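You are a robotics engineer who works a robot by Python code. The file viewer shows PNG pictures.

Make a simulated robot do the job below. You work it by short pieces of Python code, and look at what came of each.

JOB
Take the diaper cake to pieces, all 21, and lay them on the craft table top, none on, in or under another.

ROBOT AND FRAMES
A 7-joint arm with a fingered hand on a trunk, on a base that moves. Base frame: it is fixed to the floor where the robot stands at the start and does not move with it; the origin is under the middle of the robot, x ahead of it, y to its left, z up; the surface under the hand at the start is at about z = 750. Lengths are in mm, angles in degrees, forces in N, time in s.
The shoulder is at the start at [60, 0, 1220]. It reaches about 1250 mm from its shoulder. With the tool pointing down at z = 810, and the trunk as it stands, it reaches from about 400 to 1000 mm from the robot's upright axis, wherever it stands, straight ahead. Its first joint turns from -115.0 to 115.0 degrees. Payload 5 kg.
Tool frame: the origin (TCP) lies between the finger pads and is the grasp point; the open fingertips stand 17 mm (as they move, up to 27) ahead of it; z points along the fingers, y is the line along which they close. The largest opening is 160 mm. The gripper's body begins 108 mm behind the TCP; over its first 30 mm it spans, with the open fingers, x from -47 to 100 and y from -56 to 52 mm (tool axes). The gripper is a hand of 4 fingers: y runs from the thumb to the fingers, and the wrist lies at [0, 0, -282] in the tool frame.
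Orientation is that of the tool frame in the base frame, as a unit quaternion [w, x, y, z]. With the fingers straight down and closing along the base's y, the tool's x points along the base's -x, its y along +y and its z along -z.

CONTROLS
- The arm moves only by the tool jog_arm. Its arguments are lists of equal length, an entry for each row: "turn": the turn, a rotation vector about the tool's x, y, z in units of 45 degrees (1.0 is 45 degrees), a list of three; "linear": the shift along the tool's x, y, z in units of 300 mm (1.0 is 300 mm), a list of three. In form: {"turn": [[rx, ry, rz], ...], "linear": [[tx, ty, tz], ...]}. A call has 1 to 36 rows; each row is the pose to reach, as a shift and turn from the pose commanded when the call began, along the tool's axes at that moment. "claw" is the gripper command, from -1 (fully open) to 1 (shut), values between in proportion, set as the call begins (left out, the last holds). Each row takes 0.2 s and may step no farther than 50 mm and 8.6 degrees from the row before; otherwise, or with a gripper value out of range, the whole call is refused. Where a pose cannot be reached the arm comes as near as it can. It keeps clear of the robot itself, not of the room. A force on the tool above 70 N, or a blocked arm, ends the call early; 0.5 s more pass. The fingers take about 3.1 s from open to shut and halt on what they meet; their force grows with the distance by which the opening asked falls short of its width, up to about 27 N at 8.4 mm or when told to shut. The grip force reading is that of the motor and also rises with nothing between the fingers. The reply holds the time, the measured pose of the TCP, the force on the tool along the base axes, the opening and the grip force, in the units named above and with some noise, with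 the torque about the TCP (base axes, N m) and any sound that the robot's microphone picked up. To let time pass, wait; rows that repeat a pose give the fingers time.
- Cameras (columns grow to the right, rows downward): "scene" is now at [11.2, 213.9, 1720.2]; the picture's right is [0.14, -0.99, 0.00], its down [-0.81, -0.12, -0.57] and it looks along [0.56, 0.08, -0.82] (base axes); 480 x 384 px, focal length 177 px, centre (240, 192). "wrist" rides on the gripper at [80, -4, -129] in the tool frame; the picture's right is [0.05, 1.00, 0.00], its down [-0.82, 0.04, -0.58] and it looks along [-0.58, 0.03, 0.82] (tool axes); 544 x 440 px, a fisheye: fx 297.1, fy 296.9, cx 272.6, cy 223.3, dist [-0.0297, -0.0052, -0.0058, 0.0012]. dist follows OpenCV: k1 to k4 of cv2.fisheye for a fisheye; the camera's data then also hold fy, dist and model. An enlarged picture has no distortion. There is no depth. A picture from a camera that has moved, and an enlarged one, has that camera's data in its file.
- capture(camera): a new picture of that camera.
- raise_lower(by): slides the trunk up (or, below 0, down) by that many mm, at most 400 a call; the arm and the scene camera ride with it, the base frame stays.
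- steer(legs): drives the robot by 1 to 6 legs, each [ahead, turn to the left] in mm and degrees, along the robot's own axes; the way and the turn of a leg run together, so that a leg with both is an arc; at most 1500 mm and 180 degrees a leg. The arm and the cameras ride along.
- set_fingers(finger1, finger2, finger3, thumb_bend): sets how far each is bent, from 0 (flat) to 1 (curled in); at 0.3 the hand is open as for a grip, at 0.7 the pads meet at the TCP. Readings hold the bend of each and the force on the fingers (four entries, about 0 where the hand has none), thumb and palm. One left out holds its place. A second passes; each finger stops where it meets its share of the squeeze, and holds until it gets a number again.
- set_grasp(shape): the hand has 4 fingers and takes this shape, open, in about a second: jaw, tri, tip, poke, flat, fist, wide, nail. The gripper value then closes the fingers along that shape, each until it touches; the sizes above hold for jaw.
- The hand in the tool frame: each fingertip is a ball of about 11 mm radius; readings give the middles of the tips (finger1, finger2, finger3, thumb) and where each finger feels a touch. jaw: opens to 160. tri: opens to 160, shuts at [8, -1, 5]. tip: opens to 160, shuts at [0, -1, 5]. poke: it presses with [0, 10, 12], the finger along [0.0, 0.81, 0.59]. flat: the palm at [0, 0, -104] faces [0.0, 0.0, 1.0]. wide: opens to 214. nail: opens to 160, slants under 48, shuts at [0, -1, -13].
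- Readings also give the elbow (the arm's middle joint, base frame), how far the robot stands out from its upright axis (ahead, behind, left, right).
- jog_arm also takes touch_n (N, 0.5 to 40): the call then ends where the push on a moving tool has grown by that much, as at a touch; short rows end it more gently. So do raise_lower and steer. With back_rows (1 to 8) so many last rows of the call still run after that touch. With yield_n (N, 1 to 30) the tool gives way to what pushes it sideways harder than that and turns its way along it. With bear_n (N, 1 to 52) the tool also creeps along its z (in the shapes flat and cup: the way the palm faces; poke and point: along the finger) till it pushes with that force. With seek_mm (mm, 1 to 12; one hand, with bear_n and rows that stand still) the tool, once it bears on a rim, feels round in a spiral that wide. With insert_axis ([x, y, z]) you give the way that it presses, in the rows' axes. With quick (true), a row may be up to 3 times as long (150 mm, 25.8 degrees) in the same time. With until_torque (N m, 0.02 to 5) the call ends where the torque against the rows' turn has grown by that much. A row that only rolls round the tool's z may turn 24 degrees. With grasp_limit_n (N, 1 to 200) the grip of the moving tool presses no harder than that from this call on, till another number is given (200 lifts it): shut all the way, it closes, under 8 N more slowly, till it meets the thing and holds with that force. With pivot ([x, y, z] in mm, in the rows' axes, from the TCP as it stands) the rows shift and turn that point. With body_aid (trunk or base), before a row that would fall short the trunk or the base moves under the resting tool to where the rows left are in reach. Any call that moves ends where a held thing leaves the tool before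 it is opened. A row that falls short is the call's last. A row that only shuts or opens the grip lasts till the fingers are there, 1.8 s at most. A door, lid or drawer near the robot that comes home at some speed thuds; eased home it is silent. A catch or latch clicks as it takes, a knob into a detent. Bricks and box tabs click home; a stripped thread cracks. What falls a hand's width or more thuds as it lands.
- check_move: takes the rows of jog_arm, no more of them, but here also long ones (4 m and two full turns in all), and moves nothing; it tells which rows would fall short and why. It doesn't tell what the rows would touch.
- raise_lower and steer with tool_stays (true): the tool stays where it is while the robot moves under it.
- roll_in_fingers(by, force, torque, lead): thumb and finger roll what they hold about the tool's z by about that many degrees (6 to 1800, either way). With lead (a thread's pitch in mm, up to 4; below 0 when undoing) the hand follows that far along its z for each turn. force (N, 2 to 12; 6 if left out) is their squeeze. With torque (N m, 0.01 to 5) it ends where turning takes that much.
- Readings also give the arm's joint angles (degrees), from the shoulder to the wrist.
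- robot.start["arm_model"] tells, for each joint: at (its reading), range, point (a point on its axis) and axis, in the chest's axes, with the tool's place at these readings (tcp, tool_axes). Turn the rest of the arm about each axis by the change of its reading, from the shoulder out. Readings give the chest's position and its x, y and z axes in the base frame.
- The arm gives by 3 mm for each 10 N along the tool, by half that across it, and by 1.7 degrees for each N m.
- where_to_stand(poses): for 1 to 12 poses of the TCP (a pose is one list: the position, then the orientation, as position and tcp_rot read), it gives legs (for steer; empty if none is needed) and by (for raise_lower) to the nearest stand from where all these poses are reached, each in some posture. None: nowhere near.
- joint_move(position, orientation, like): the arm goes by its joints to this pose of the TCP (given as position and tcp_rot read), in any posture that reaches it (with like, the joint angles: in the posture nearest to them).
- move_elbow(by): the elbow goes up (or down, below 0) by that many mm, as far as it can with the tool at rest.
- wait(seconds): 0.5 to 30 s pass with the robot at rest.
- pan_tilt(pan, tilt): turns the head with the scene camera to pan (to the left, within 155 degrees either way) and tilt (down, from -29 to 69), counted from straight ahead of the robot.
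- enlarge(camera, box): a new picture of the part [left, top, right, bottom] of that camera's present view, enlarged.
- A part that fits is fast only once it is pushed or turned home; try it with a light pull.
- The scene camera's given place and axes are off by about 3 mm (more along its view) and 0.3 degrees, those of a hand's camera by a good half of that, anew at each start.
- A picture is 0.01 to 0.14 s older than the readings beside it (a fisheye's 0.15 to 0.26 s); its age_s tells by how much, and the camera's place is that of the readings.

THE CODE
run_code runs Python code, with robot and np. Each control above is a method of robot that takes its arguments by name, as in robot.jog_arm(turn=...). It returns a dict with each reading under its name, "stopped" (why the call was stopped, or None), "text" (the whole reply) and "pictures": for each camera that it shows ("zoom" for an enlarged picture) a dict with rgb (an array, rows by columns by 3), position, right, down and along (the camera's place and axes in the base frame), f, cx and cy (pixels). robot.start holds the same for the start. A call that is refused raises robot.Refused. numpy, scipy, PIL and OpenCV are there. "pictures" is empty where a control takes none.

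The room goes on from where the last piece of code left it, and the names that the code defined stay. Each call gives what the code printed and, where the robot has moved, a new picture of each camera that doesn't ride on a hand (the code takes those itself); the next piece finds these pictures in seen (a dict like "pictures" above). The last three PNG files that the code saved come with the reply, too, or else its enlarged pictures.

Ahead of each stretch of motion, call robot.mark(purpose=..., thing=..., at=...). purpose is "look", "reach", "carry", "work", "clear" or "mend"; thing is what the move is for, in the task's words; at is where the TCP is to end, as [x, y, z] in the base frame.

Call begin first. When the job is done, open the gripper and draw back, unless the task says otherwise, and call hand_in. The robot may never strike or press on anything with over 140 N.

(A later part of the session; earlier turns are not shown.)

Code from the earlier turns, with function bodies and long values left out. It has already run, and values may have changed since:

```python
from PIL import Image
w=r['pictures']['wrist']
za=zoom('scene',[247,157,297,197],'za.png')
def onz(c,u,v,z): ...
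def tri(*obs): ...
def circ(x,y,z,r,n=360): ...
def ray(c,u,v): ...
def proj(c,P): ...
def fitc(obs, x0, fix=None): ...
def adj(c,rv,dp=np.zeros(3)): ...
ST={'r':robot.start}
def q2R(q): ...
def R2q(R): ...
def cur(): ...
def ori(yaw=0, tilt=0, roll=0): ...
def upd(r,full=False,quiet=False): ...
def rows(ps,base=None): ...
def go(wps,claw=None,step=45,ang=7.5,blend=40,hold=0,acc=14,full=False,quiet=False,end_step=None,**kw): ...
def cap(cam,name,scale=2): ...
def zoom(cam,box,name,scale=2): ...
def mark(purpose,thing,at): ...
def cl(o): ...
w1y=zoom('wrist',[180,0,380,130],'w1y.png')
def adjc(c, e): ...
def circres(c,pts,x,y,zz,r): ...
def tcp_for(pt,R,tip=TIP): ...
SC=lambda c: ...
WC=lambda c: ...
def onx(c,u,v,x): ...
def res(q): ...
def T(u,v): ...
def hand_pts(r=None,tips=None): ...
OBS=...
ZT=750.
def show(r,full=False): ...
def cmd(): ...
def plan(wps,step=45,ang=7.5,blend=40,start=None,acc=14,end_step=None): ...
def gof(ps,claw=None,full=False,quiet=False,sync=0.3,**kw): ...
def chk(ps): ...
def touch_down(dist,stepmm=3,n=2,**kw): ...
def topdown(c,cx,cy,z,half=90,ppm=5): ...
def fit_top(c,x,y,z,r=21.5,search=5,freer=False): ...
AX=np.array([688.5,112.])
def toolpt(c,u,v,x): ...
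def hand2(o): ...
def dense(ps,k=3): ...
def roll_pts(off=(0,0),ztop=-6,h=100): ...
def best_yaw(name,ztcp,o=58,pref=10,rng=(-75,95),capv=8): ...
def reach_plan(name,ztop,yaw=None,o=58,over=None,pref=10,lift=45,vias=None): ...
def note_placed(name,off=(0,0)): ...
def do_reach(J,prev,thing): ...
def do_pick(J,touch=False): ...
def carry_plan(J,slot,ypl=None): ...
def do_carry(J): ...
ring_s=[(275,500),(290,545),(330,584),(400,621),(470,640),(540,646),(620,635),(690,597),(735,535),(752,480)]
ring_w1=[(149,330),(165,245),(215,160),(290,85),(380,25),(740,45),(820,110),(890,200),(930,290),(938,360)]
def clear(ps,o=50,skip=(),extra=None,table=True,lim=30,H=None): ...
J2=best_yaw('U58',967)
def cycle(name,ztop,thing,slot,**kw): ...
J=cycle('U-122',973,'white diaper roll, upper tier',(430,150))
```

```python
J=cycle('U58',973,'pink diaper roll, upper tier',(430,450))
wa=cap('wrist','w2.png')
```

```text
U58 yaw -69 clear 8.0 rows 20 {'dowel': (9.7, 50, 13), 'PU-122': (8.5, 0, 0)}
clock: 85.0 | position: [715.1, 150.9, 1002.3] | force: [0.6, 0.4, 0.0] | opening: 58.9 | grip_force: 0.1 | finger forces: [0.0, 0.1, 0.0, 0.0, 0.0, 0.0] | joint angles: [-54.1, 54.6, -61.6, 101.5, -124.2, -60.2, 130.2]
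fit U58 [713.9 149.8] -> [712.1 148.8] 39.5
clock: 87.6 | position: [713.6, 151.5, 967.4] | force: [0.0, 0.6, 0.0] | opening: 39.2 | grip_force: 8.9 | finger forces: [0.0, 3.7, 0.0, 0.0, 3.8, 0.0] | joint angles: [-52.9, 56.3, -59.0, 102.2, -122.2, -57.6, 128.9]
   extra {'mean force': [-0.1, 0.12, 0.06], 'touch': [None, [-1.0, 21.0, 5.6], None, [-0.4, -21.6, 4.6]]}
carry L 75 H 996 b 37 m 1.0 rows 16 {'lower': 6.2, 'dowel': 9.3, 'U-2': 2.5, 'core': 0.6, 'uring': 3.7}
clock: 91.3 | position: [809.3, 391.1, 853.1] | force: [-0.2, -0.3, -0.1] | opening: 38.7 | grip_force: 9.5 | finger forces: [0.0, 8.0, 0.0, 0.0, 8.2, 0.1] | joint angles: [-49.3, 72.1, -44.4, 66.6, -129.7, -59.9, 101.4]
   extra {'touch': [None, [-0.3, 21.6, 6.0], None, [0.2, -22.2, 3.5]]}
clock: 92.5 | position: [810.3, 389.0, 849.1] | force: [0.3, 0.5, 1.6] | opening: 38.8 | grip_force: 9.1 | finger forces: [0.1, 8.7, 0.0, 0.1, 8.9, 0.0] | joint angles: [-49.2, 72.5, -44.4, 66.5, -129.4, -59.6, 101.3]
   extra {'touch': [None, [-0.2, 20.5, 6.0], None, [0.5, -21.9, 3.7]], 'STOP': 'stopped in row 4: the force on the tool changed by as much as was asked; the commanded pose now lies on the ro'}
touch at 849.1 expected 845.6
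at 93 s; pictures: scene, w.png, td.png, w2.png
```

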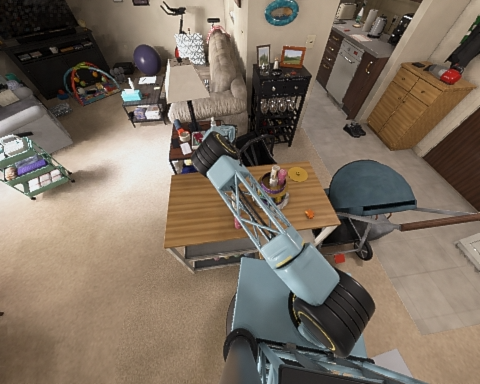

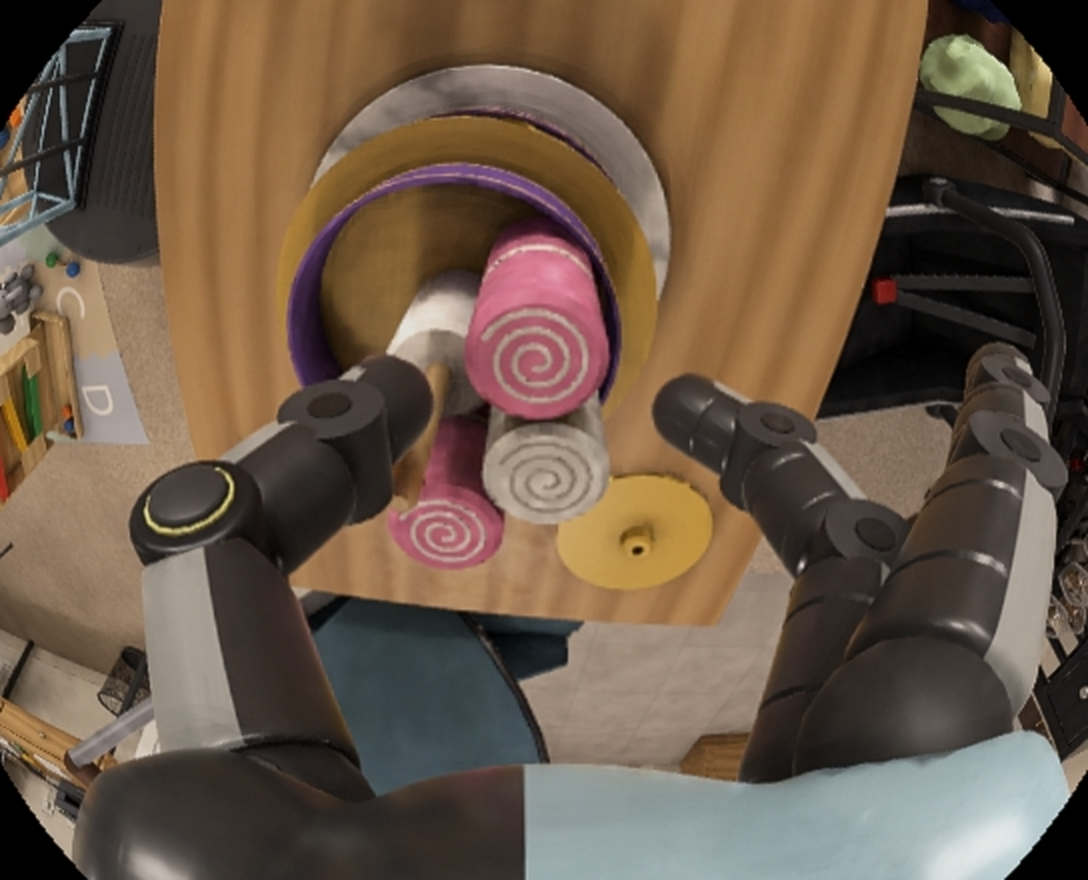

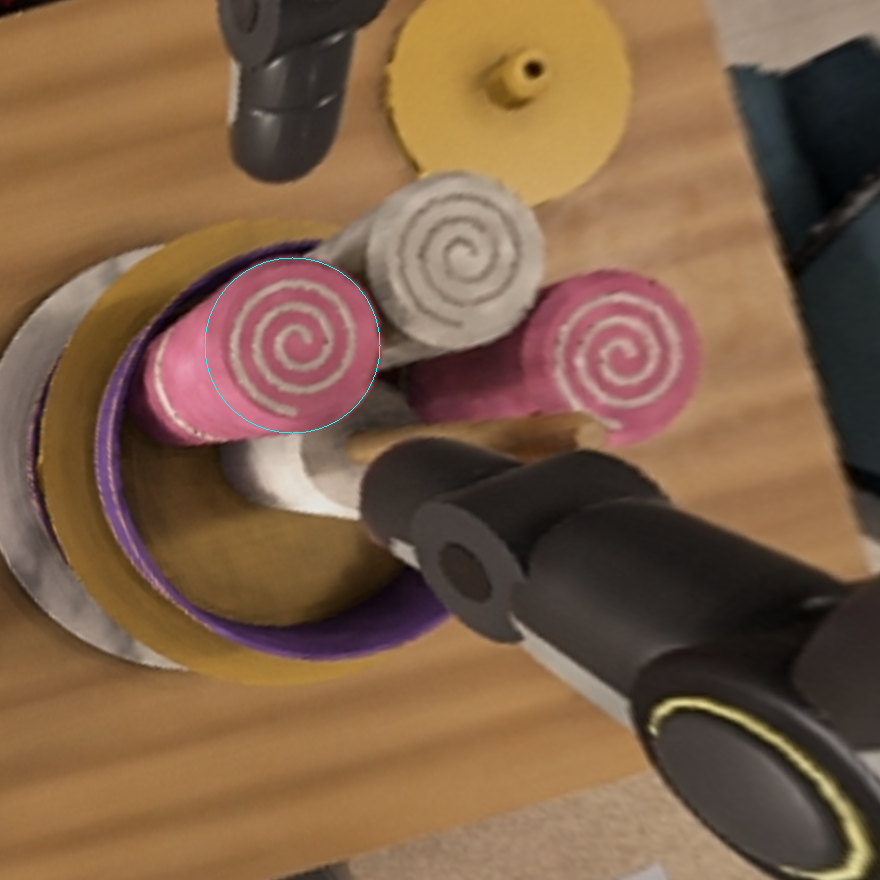

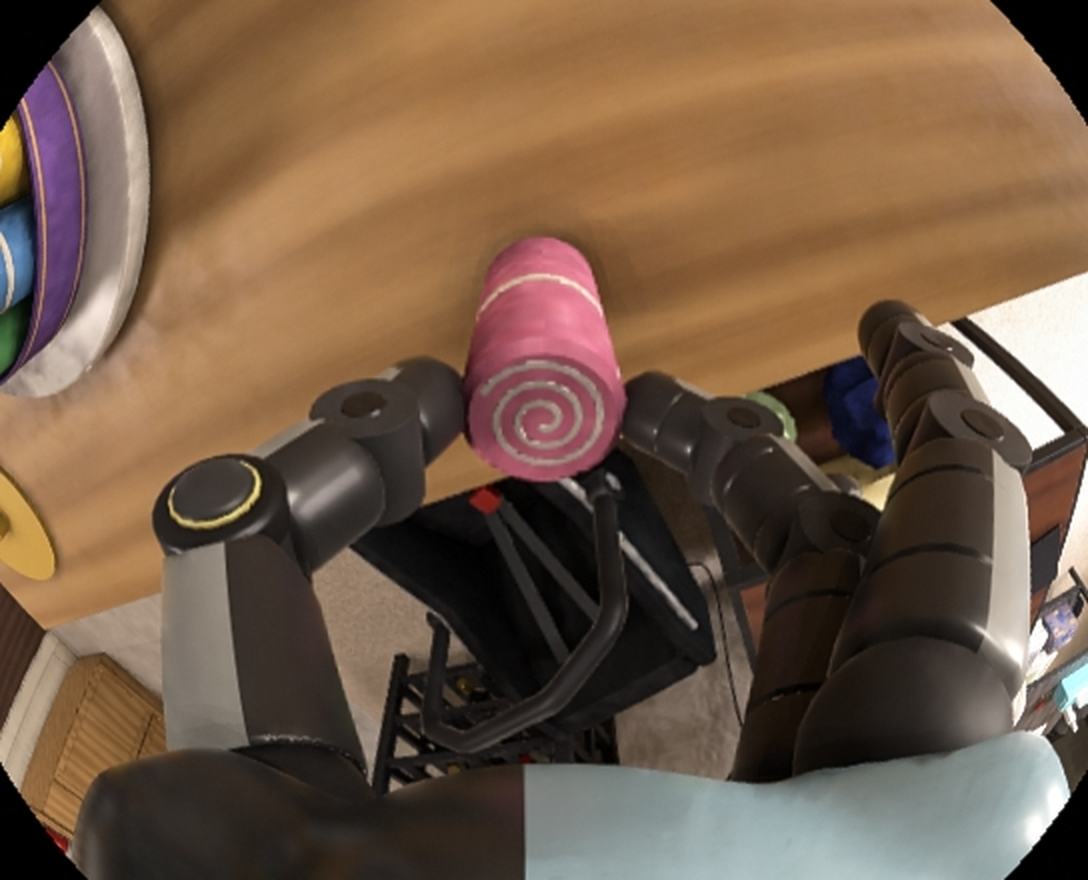

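```python
import inspect
_cp=carry_plan
def carry_plan(J,slot,ypl=None):
    global ZT
    d=np.linalg.norm(T(*slot)); ZT=750+float(np.interp(d,[700,900],[0,2.5]))
    try: _cp(J,slot,ypl)
    finally: ZT=750.
J=cycle('U-62',973,'pink diaper roll, upper tier',(430,300),pref=30)
wa=cap('wrist','w2.png')
```

```text
U-62 yaw 60 clear 9.0 rows 18 {'dowel': (6.7, 37, 0), 'PU58': (10.6, 0, 12)}
clock: 97.5 | position: [708.9, 72.9, 1003.6] | force: [0.6, 0.1, 0.1] | opening: 58.3 | grip_force: 0.0 | finger forces: [0.1, 0.0, 0.0, 0.0, 0.0, 0.0] | joint angles: [-36.0, 41.5, -40.4, 104.5, -144.3, -47.6, 7.5]
fit U-62 [710.8  71.6] -> [710.8  73.6] 44.5
clock: 100.1 | position: [709.9, 74.6, 965.6] | force: [0.5, -0.2, 0.8] | opening: 38.8 | grip_force: 8.6 | finger forces: [0.0, 3.5, 0.0, 0.1, 3.4, 0.1] | joint angles: [-34.7, 44.4, -38.3, 104.8, -141.7, -44.7, 5.8]
   extra {'mean force': [-0.03, 0.14, 0.16], 'touch': [None, [0.6, 21.0, 5.8], None, [0.4, -21.6, 5.8]]}
carry L 175 H 1081 b 90 m 0.7 rows 19 {'lower': 7.0, 'dowel': 6.8, 'U-2': -1.4, 'core': -0.5, 'uring': 7.1}
clock: 104.4 | position: [667.3, 350.9, 848.6] | force: [0.1, 0.1, 0.1] | opening: 38.4 | grip_force: 9.4 | finger forces: [0.0, 8.3, 0.0, 0.1, 8.3, 0.1] | joint angles: [-57.3, 59.6, -39.3, 96.3, -128.6, -43.7, 40.8]
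   extra {'touch': [None, [0.2, 21.8, 6.1], None, [0.2, -20.8, 3.7]]}
   OFF [ 2.5  0.8 -2.8] [-0.3 -0.4 -0.1]
clock: 105.6 | position: [666.9, 348.5, 845.1] | force: [0.4, 0.7, -0.8] | opening: 38.6 | grip_force: 9.0 | finger forces: [0.0, 8.8, 0.0, 0.1, 8.8, 0.0] | joint angles: [-57.2, 59.7, -39.1, 96.4, -128.3, -43.4, 40.5]
   extra {'touch': [None, [0.6, 21.0, 6.0], None, [-0.2, -21.2, 4.8]], 'STOP': 'stopped in row 4: the force on the tool changed by as much as was asked; the commanded pose now lies on the ro'}
touch at 845.1 expected 844.4
at 106 s; pictures: scene, w.png, td.png, w2.png
```

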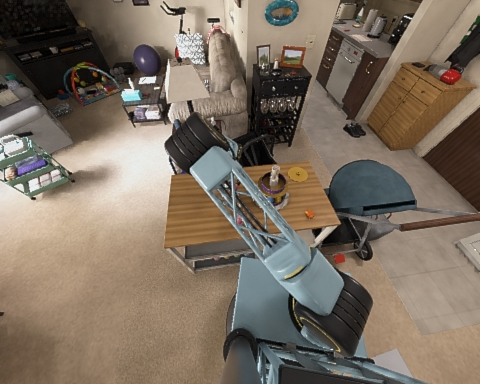

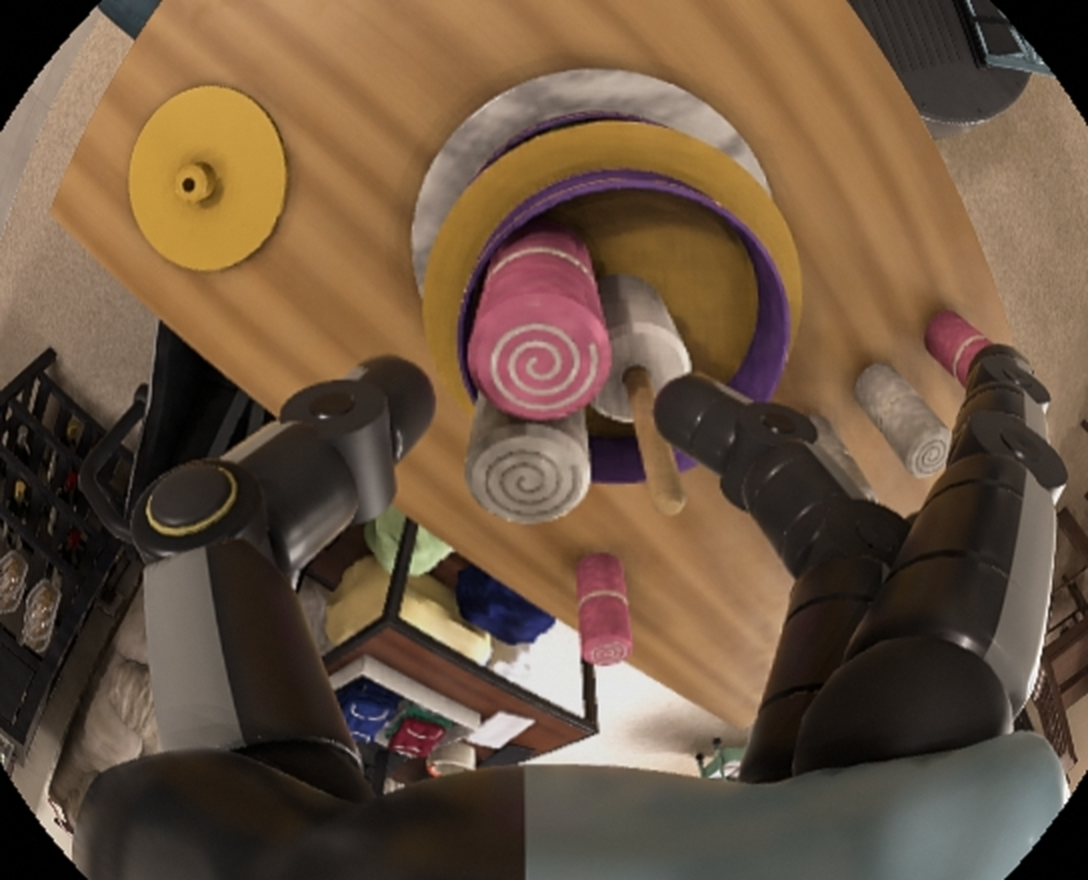

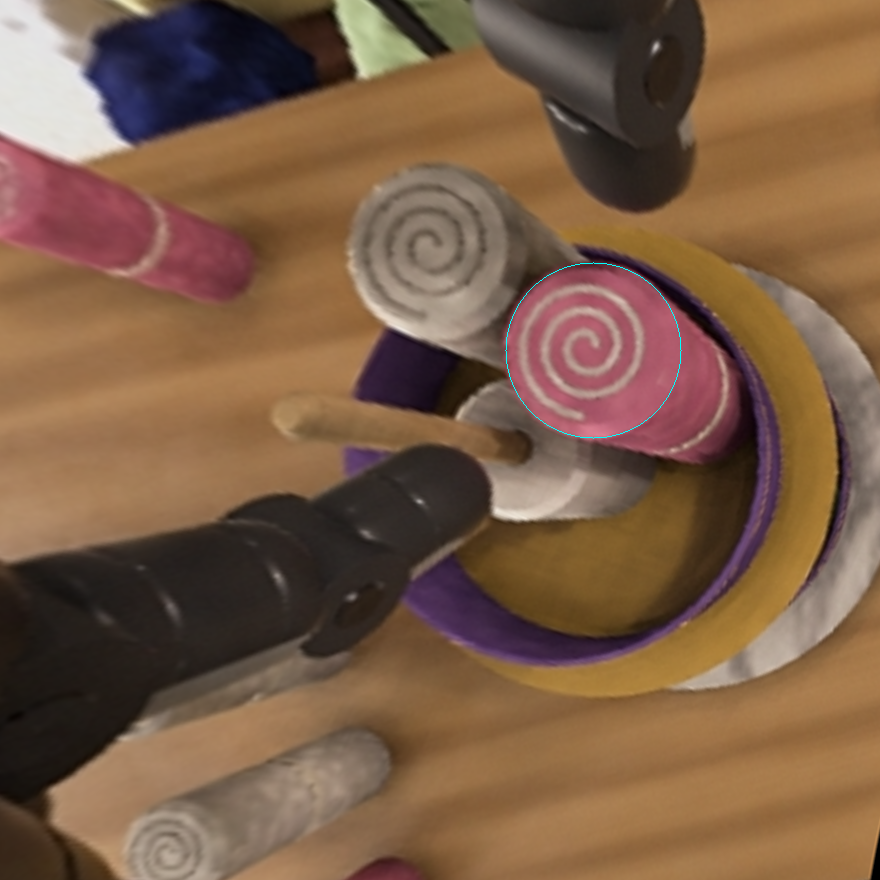

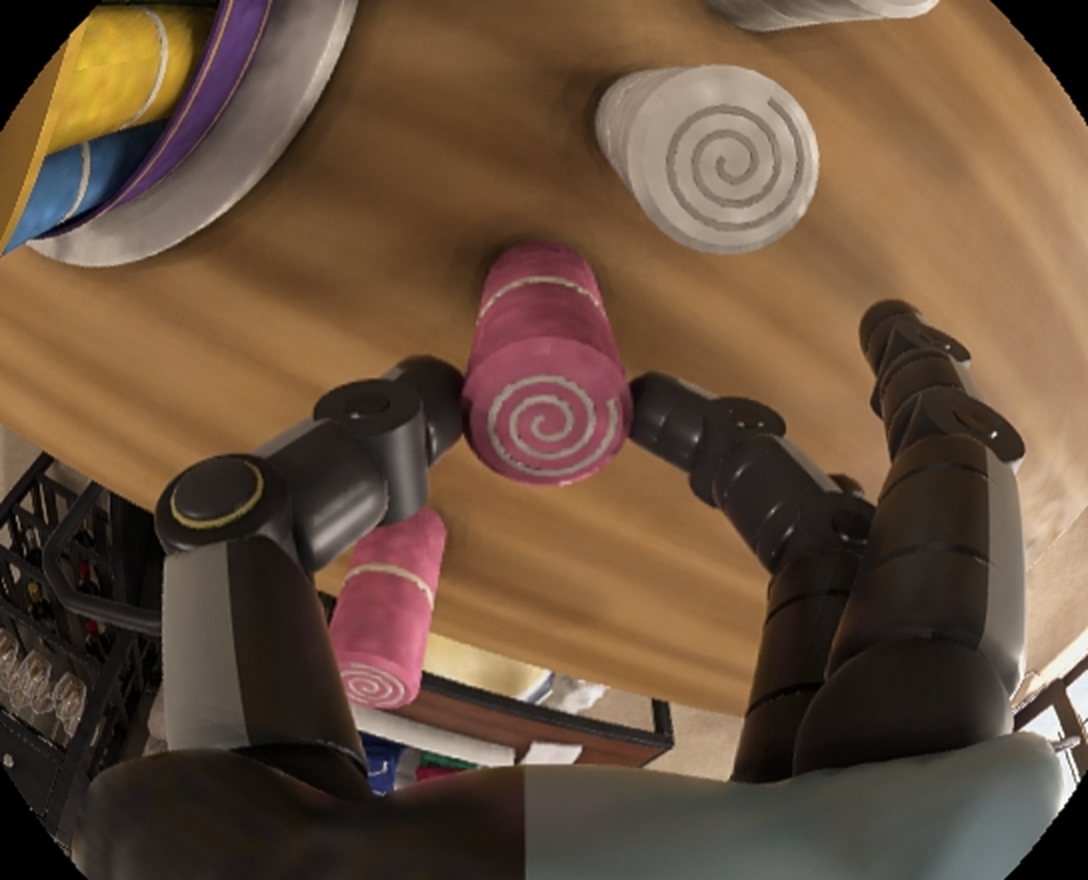

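```python
J=cycle('U-2',973,'white diaper roll, upper tier',(430,375),over=1060)
wa=cap('wrist','w2.png')
s9=zoom('scene',[248,160,298,212],'s.png')
```

```text
U-2 yaw 9 clear 31.3 rows 16 {'PU-62': (7.3, 0, 12)}
clock: 110.2 | position: [731.1, 108.2, 1005.9] | force: [0.3, -0.9, -0.3] | opening: 57.1 | grip_force: 0.0 | finger forces: [0.0, 0.0, 0.0, 0.0, 0.0, 0.0] | joint angles: [-46.0, 50.4, -54.1, 99.9, -131.2, -56.4, 53.3]
   OFF [-3.4 -2.7  2.9] [ 0.1  0.1 -0.1]
fit U-2 [734.7 109.6] -> [735.  110.4] 40.2
clock: 112.7 | position: [734.9, 112.2, 966.6] | force: [-0.7, -0.7, -0.2] | opening: 38.4 | grip_force: 9.2 | finger forces: [0.1, 4.1, 0.0, 0.0, 4.3, 0.0] | joint angles: [-44.9, 53.2, -51.9, 100.0, -128.5, -53.9, 52.0]
   extra {'mean force': [0.07, 0.18, 0.08], 'touch': [None, [0.1, 21.4, 6.7], None, [0.2, -21.4, 5.5]]}
carry L 75 H 996 b 37 m 0.9 rows 14 {'lower': 6.1, 'core': 1.4, 'uring': 3.6}
clock: 116.1 | position: [739.0, 370.3, 851.0] | force: [0.7, 0.1, 0.0] | opening: 38.5 | grip_force: 8.9 | finger forces: [0.0, 8.2, 0.0, 0.0, 8.2, 0.0] | joint angles: [-56.3, 67.7, -46.6, 82.7, -124.3, -54.4, 74.9]
   extra {'touch': [None, [0.0, 21.4, 5.8], None, [0.1, -20.0, 3.9]]}
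clock: 117.4 | position: [739.8, 369.7, 846.2] | force: [-0.8, -0.1, 1.5] | opening: 38.5 | grip_force: 9.0 | finger forces: [0.0, 8.6, 0.0, 0.1, 8.9, 0.1] | joint angles: [-56.2, 68.0, -46.5, 82.6, -124.1, -54.2, 74.8]
   extra {'touch': [None, [0.2, 20.4, 5.5], None, [0.0, -21.7, 3.8]], 'STOP': 'stopped in row 4: the force on the tool changed by as much as was asked; the commanded pose now lies on the ro'}
touch at 846.2 expected 846.4
at 117 s; pictures: scene, td.png, w2.png, s.png
```

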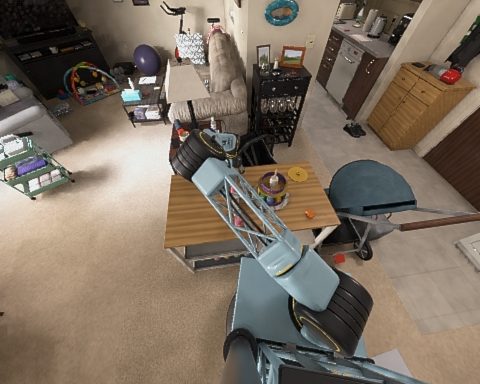

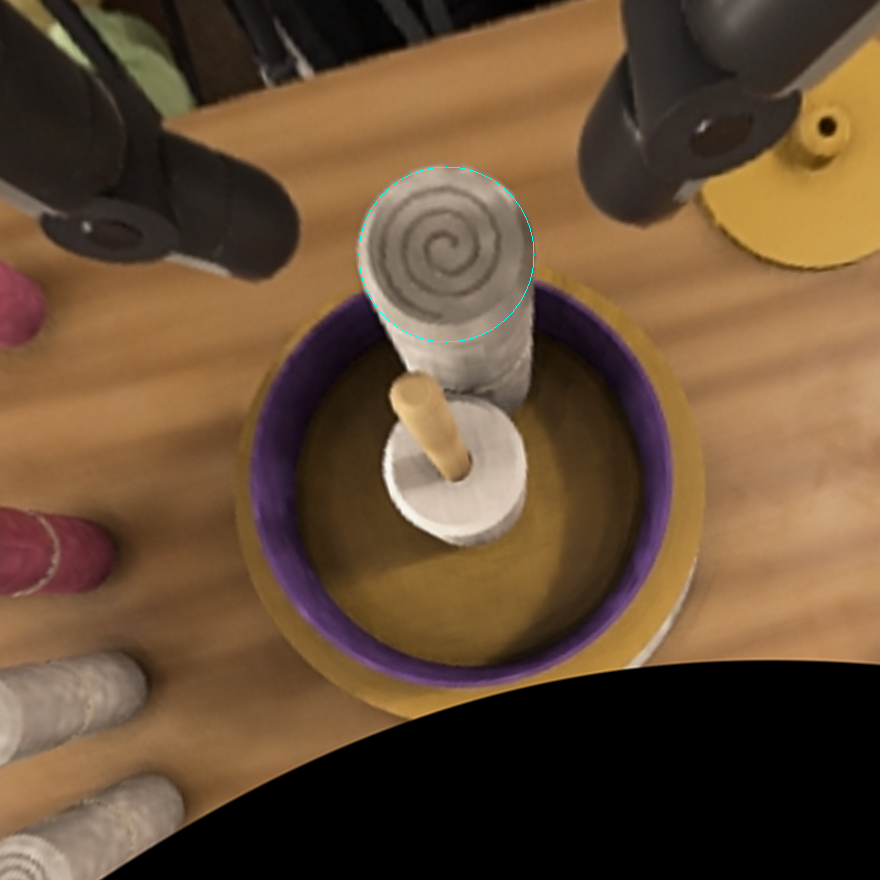

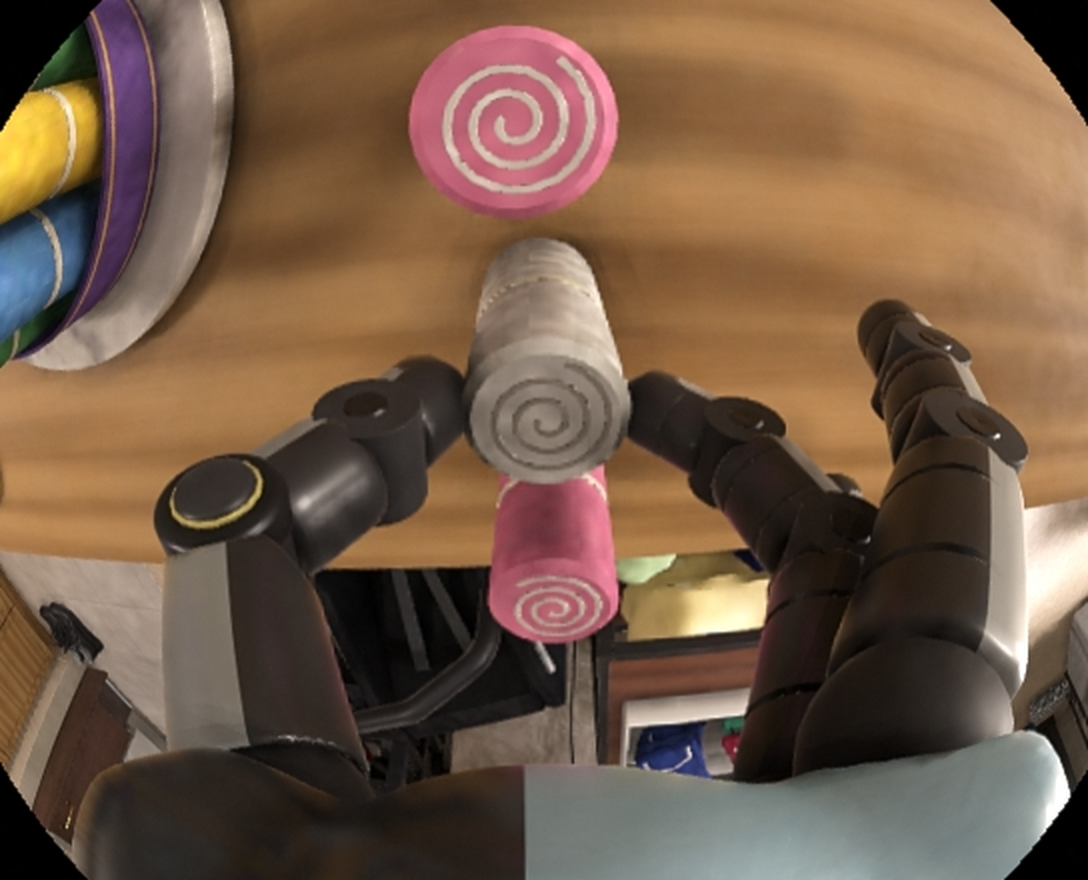

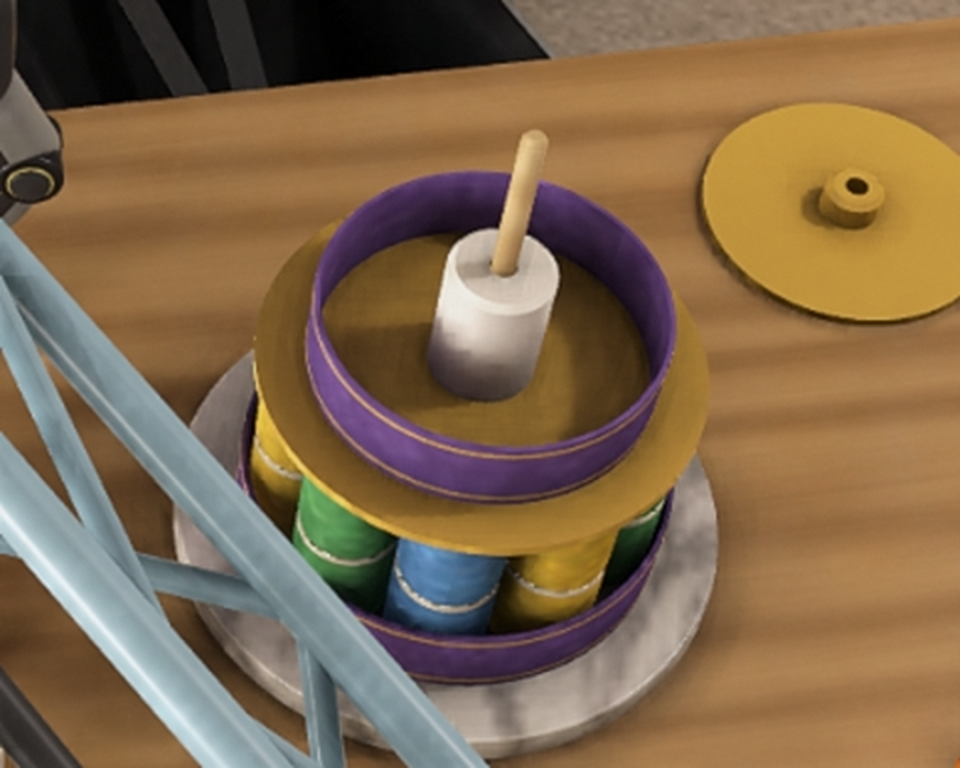

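```python
c=J['c']
def td2base(u,v,z=968.5,half=110,ppm=4): return np.array([AX[0]+half-(v+0.5)/ppm,AX[1]+half-(u+0.5)/ppm,z])
def viatd(c,pts): return [tuple(proj(c,td2base(*q))[0]) for q in pts]
ro_w=viatd(c,[(251,470),(262,390),(300,335),(350,298),(560,288),(620,335),(660,400),(672,480),(650,570),(590,645),(520,680),(460,688),(380,672),(310,625),(265,550)])
ro_s=[(310,320),(322,255),(370,200),(440,173),(490,171),(570,187),(640,237),(675,305),(668,372),(625,428),(570,452),(510,460),(440,450),(370,418),(325,370)]
print('band top',fitc([(c,ro_w),(SC(s9),ro_s)],[688,112,910,75]))
for zz in(900,905,910): print(fitc([(c,ro_w)],[688,112,910,75],{2:zz}),fitc([(SC(s9),ro_s)],[688,112,910,75],{2:zz}))
mb_w=viatd(c,[(235,490),(250,590),(310,665),(400,716),(640,660),(690,570),(705,480),(690,390),(640,320),(580,283),(250,400)])
mb_s=[(255,340),(275,425),(330,490),(410,535),(500,550),(600,530),(675,470),(708,380),(690,310),(275,280),(325,230)]
print('board',fitc([(c,mb_w),(SC(s9),mb_s)],[688,112,872,92]))
co_w=viatd(c,[(384,465),(395,420),(470,397),(510,420),(526,465),(510,515),(460,540),(410,520)])
co_s=[(446,268),(465,237),(490,229),(540,240),(559,275),(540,305),(500,315),(462,300)]
print('core',fitc([(c,co_w),(SC(s9),co_s)],[688,112,928,22]))
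print('dowel',tri((c,*viatd(c,[(415,395)])[0]),(SC(s9),535,137)))
rb_s=[(312,385),(350,445),(420,487),(500,502),(570,490),(630,450)]
print('band bottom',fitc([(SC(s9),rb_s)],[688,112,872,75],{2:872}))
```

```text
band top (array([689.8, 112. , 903.7,  74. ]), 0.96)
(array([690.5, 112.8, 900. ,  75. ]), 0.61) (array([692.9, 111.1, 900. ,  74.5]), 1.11)
(array([689.7, 112.4, 905. ,  73.4]), 0.59) (array([688.8, 111.7, 905. ,  74. ]), 1.1)
(array([688.9, 111.9, 910. ,  71.8]), 0.58) (array([684.6, 112.3, 910. ,  73.6]), 1.09)
board (array([688.3, 111.5, 873.4,  93. ]), 1.26)
core (array([688.4, 111.8, 929.8,  22.2]), 0.58)
dowel (array([ 688.8,  111.9, 1006.5]), [0.2, 0.2])
band bottom (array([689.9, 111.4, 872. ,  71.7]), 0.17)
at 117 s; pictures: none, as the robot has not moved
```

```python
p=np.array(robot.start['position']); R=q2R(robot.start['tcp_rot'])
print('open f1',toolpt(w,463,168,42),toolpt(w,487,210,42),'th',toolpt(w,96,199,14),toolpt(w,93,254,16))
def hand_open(o):
    h=o/2; S=[]
    def seg(a,b,ra,rb,n=4):
        for t in np.linspace(0,1,n): S.append(list(np.array(a)+(np.array(b)-np.array(a))*t)+[ra+(rb-ra)*t])
    seg((0,h+10,7),(0,h+10,-24),11,12); seg((0,h+10,-24),(0,h-2,-58),12,14); seg((0,h-2,-58),(0,45,-105),14,15)
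    seg((0,-h-12.5,4),(0,-h-12,-24),12,13); seg((0,-h-12,-24),(0,-h-5,-60),14,17); seg((0,-h-5,-60),(0,-40,-105),17,18)
    for x in(-30,30):
        for y,z in((95,5),(103,1),(116,-7),(125,-15),(85,-22),(102,-38),(72,-58),(78,-68)): S.append([x,y,z,11.5])
    for x in np.linspace(-40,40,5):
        for y in np.linspace(-45,45,5):
            for z in(-114,-160): S.append([x,y,z,10])
    for z in(-190,-230,-282): S.append([0,0,z,55])
    S+= [[80,-4,-129,24],[60,0,-150,22],[90,0,-118,12]]
    return np.array(S)
OBS['uring']=(689.6,112,74,873,904,70.5); OBS['core']=(688.5,112,22,873,930); OBS['dowel']=(688.7,112,4,930,1007); OBS['lower']=(688.5,112,95,767,873.5)
Rg=ori(-12,32); g=tcp_for([689.6,112,895],Rg,[0,-1.3,5.5]); print(g)
print(clear([(g,Rg)],H=hand_open(160)))
p,R=cmd(); pre=g+[-8,0,50]
wps=[(p+[0,0,150],R),([670,190,1075],ori(-5,22)),(g+[-25,5,140],Rg),(pre,Rg)]
ps=[(p,R),(p+[0,0,.5],R)]+plan(wps,blend=[70,60,50],start=(p+[0,0,.5],R)); ps+=[ps[-1]]
print(len(ps),clear(dense(ps)[15:],H=hand_open(160)),clear(dense(ps)[9:],o=70)); chk(ps)
```

```text
open f1 [ 42.   80.6 -28.4] [ 42.   68.8 -62.8] th [ 14.  -83.4 -21.8] [ 16.  -62.3 -61.7]
[687.  113.9 899.7]
{'lower': (-3.9, 0, 32), 'dowel': (16.7, 0, 44), 'uring': (4.9, 0, 13)}
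17 {'uring': (25.2, 32, 32)} {'core': (16.5, 38, 0), 'uring': (25.2, 38, 32), 'PU-2': (14.2, 0, 12)}
17 every row is in reach
at 117 s; pictures: scene
```

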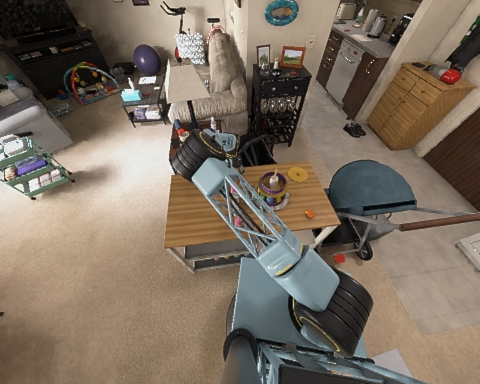

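```python
Rg=ori(-12,28); g=tcp_for([689.6,112,898.5],Rg,[0,-1.3,5.5]); print(g,clear([(g,Rg)],H=hand_open(160)))
p,R=cmd(); pre=g+[-3,0,40]
wps=[(p+[0,0,150],R),([675,190,1075],ori(-5,20)),(g+[-15,5,140],Rg),(pre,Rg)]
ps=[(p,R),(p+[0,0,.5],R)]+plan(wps,blend=[70,60,50],start=(p+[0,0,.5],R)); ps+=[ps[-1]]
print(len(ps),clear(dense(ps)[15:],H=hand_open(160)),clear(dense(ps)[9:],o=110))
mark('reach','upper ribbon band',g)
gof(ps,claw=-1,grasp_limit_n=200,full=True)
wa=cap('wrist','w.png')
from PIL import ImageDraw
def overlay(c,src,dst,curves):
    im=Image.open(src).convert('RGB'); d=ImageDraw.Draw(im)
    for P in curves:
        for u,v in proj(c,P): d.ellipse([u-1,v-1,u+1,v+1],fill=(0,255,255))
    im.save(dst)
overlay(wa,'w.png','w.png',[circ(689.6,112,904,74,72),circ(688.5,112,930,22,24),circ(688.5,112,873.5,93,72)])
```

```text
[687.3 113.8 903.4] {'lower': (0.9, 0, 32), 'dowel': (12.5, 0, 44), 'uring': (5.2, 0, 12)}
17 {'uring': (22.0, 35, 32)} {'uring': (22.0, 41, 32)}
clock: 124.0 | position: [687.0, 113.8, 946.2] | force: [0.1, -0.7, 0.8] | opening: 159.3 | grip_force: 0.1 | finger forces: [0.1, 0.1, 0.1, 0.0, 0.1, 0.0] | fingertips: [[29.5, 124.7, -14.7], [0.9, 90.8, 6.8], [-30.3, 123.9, -15.0], [0.0, -92.2, 4.1]] | joint angles: [-54.1, 44.4, -46.3, 125.5, -72.2, -15.1, 20.6] | elbow: [300.5, 283.5, 1556.2] | tcp_rot: [0.241, 0.1, 0.965, -0.026] | moment: [0.03, 0.01, 0.0]
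   OFF [ 2.7 -0.   2.8] [-0.1 -0.   0.1]
at 124 s; pictures: scene, w.png
```

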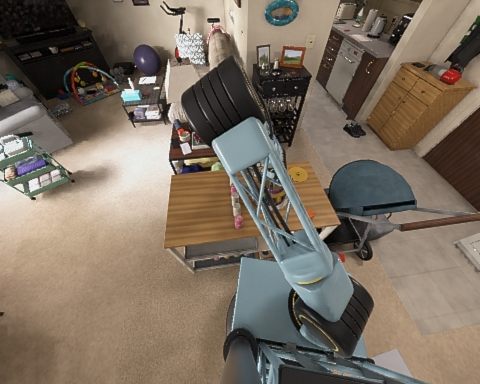

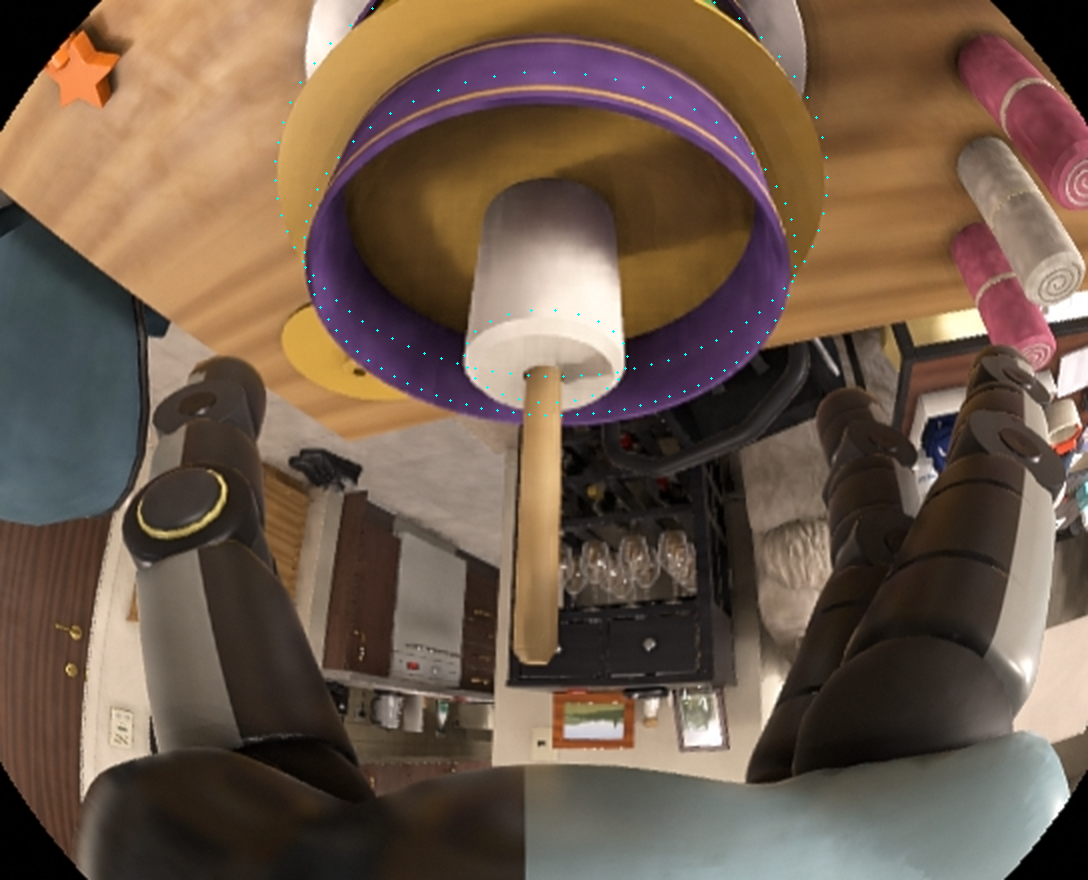

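```python
ro_a=[(307,250),(325,195),(370,147),(440,115),(545,99),(640,113),(720,152),(775,210),(792,260),(775,325),(700,390),(610,421),(490,419),(400,389),(335,330)]
print(fitc([(c,ro_w),(wa,ro_a)],[688,112,910,75]),fitc([(wa,ro_a),(SC(s9),ro_s)],[688,112,910,75]))
print(fitc([(c,mb_w),(wa,[(276,190),(290,120),(330,60),(380,20),(740,20),(790,75),(820,140),(824,200),(805,260),(295,250)])],[688,112,872,92]))
print(fitc([(c,co_w),(wa,[(466,355),(490,328),(545,317),(600,333),(625,365),(605,398),(565,410),(495,395)])],[688,112,928,22]))
print('dowel top',tri((c,*viatd(c,[(415,395)])[0]),(wa,536,662)))
```

```text
(array([689.1, 111.9, 910.1,  71.2]), 0.92) (array([689.9, 111.5, 907. ,  73. ]), 2.47)
(array([689.3, 111.9, 876.1,  92.2]), 1.22)
(array([688.1, 112. , 932.6,  21.8]), 0.68)
dowel top (array([ 688.2,  111.7, 1009. ]), [0.1, 0.1])
at 124 s; pictures: none, as the robot has not moved
```

```python
OBS['uring']=(689.3,112,72,875,910,68.5); OBS['core']=(688.3,112,22,875,932); OBS['dowel']=(688.4,112,4,932,1009); OBS['lower']=(688.7,112,95,767,875)
g=tcp_for([689.3,111.9,903],Rg,[0,-1.0,5.5])
def descend(g,Rg,fr=(0.14,0.42,0.72,0.92,1.0),k=0.4,**kw):
    p,R=cmd(); pm,_=cur(); gc=g+k*(p-pm)
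    ps=[(np.r_[p[:2]+(gc-p)[:2]*min(1,2*f),p[2]+(gc[2]-p[2])*f],Rg) for f in fr]
    r=gof(ps,sync=0,**kw)
    if r['stopped'] or np.linalg.norm(r['force'])>3.5: raise RuntimeError('descent met something')
    return r
descend(g,Rg)
p,R=cmd(); e=g-cur()[0]; print(e)
r=gof([(p+0.7*e,R)]*5,claw=cl(134),grasp_limit_n=8,full=True)
wa=cap('wrist','w.png')
```

```text
clock: 125.5 | position: [685.5, 113.8, 908.9] | force: [0.2, 0.2, 0.5] | opening: 159.3 | grip_force: 0.1 | finger forces: [0.0, 0.1, 0.0, 0.0, 0.1, 0.0] | joint angles: [-55.6, 51.1, -48.0, 125.2, -62.6, -20.0, 14.9]
[ 1.5 -0.4 -1. ]
clock: 127.0 | position: [686.7, 112.8, 906.9] | force: [0.9, -0.2, 0.9] | opening: 142.2 | grip_force: 7.8 | finger forces: [0.0, 6.3, 0.0, 0.0, 6.4, 0.1] | fingertips: [[30.4, 105.6, -0.2], [-0.6, 79.9, 6.4], [-30.1, 104.9, -0.7], [-0.1, -82.6, 4.3]] | joint angles: [-55.5, 51.3, -48.0, 125.1, -62.5, -20.1, 14.9] | elbow: [317.4, 315.6, 1508.6] | tcp_rot: [0.241, 0.1, 0.965, -0.025] | moment: [0.05, 0.01, -0.02]
   extra {'mean force': [-0.08, -0.15, 0.22], 'touch': [None, [0.2, 71.8, 6.2], None, [0.1, -72.0, 0.0]]}
at 127 s; pictures: scene, w.png
```

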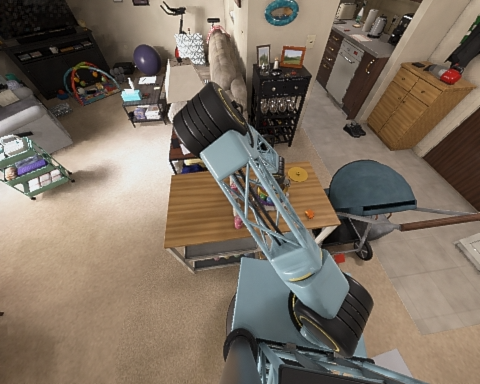

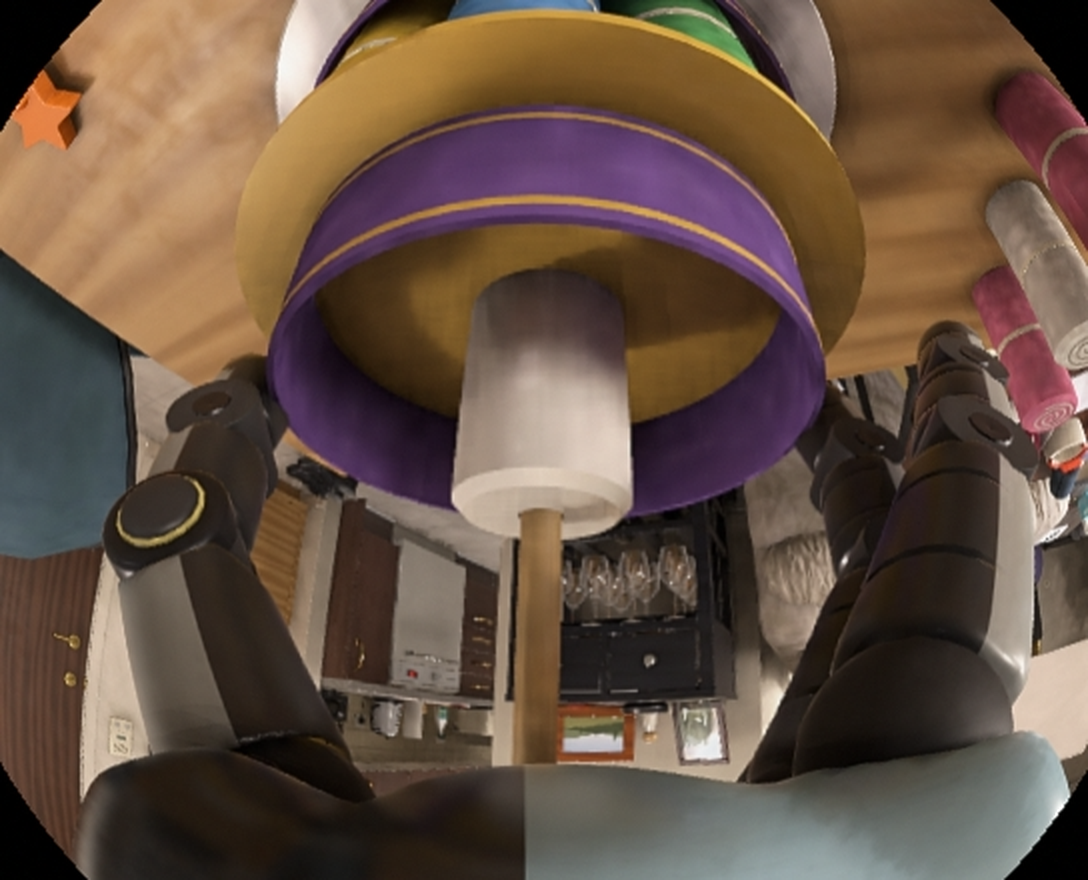

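```python
def ring_pts(ob,rad=2,n=36):
    p,R=cur(); X=np.vstack([circ(ob[0],ob[1],z,ob[2]-rad,n) for z in (ob[3]+rad,(ob[3]+ob[4])/2,ob[4]-rad)])
    return np.c_[R.inv().apply(X-p),np.full(len(X),rad)]
ob=OBS.pop('uring'); ex=ring_pts(ob); p,R=cur(); cin=R.inv().apply(np.array([ob[0],ob[1],ob[3]])-p)
OBS['star']=(590,-138,36,750,772); OBS['topboard']=(902,-78,70,750,756); OBS['tophub']=(902,-78,13,750,773)
Rp=ori(-25,28); pl=np.r_[T(915,232),ZT+1]-Rp.apply(cin); print(pl)
p,R=cmd()
wps=[(p+[0,0,200],R),(np.r_[pl[:2],1085],Rp),(pl+[0,0,10],Rp)]
ps=plan(wps,step=38,blend=[70,90],acc=9)
print(len(ps),clear(dense(ps),H=hand_open(144),extra=ex)); chk(ps)
mark('carry','upper ribbon band',pl)
gof(ps,full=True)
wa=cap('wrist','w.png')
```

```text
[ 731.3 -134.5  782.9]
22 {'plate': (18.2, 65, 35), 'lower': (2.5, 0, 130), 'dowel': (15.3, 0, 44), 'table': (11, 65, 130)}
22 every row is in reach
clock: 128.8 | position: [686.2, 111.8, 1029.1] | force: [-0.2, 0.9, -0.6] | opening: 137.8 | grip_force: 4.4 | finger forces: [0.0, 0.0, 0.0, 0.0, 0.0, 0.0] | fingertips: [[30.3, 124.1, -14.4], [0.0, 77.0, 5.5], [-29.4, 123.7, -13.5], [-0.2, -80.7, 4.5]] | joint angles: [-60.3, 37.3, -55.0, 125.3, -104.4, -16.7, 49.0] | elbow: [250.2, 263.5, 1601.6] | tcp_rot: [0.242, 0.098, 0.965, -0.023] | moment: [-0.02, -0.03, 0.03]
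   extra {'STOP': 'stopped in row 7: the held thing left the tool; the commanded pose is now the measured one'}
at 129 s; pictures: scene, w.png
```

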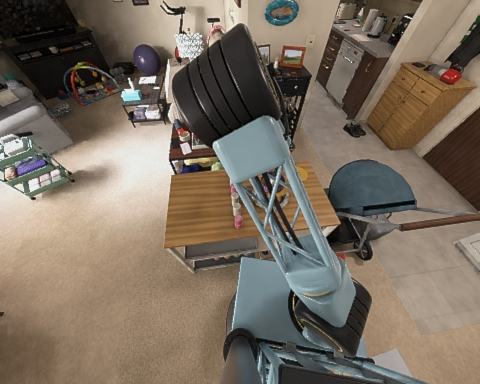

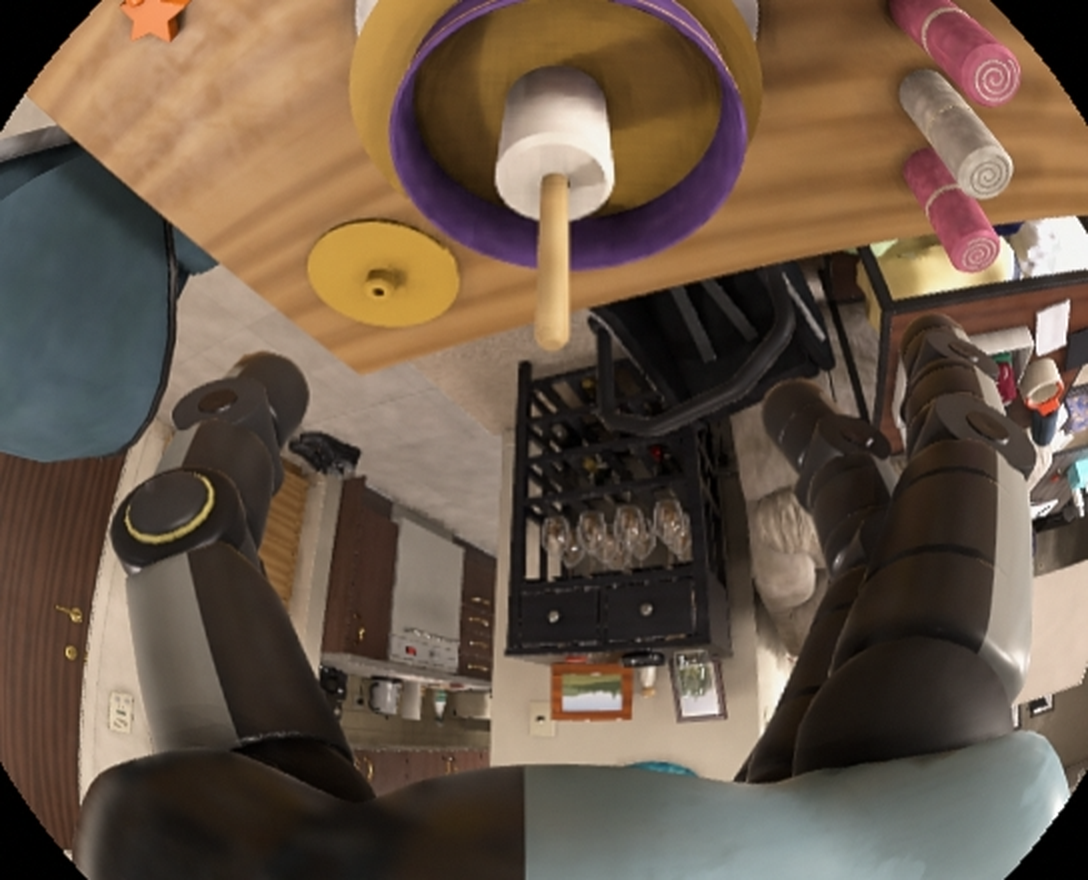

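```python
print(ST['r']['text'])
wb=cap('wrist','w.png')
overlay(wb,'w.png','w.png',[circ(689.3,112,910,72,72),circ(688.3,112,932,22,24),circ(688.7,112,875,92.5,72)])
wz=zoom('wrist',[165,0,385,180],'w2z.png')
print(ob)
```

```text
clock: 128.8
position: [686.2, 111.8, 1029.1]
tcp_rot: [0.242, 0.098, 0.965, -0.023]
force: [-0.2, 0.9, -0.6]
moment: [-0.02, -0.03, 0.03]
opening: 137.8
grip_force: 4.4
shape: tip
bend: [0.02, 0.37, 0.03, 0.34]
finger forces: [0.0, 0.0, 0.0, 0.0, 0.0, 0.0]
fingertips: [[30.3, 124.1, -14.4], [0.0, 77.0, 5.5], [-29.4, 123.7, -13.5], [-0.2, -80.7, 4.5]]
joint angles: [-60.3, 37.3, -55.0, 125.3, -104.4, -16.7, 49.0]
elbow: [250.2, 263.5, 1601.6]
joints allow a turn about the tool's z of: [120.0, -270.0]
trunk travel left (down, up): [-574.0, 416.0]
robot x, y, heading: [4.7, 2.8, 0.0]
stands out: [746.0, 310.0, 351.0, 350.0]
chest position: [-1.1, 0.1, 1218.3]
chest axes: [[1.0, -0.0001, 0.001], [0.0001, 1.0, -0.0003], [-0.001, 0.0003, 1.0]]
head pan, tilt: [8.2, 55.2]
stopped in row 7: the held thing left the tool; the commanded pose is now the measured one
(689.3, 112, 72, 875, 910, 68.5)
at 129 s; pictures: w.png, w2z.png
```

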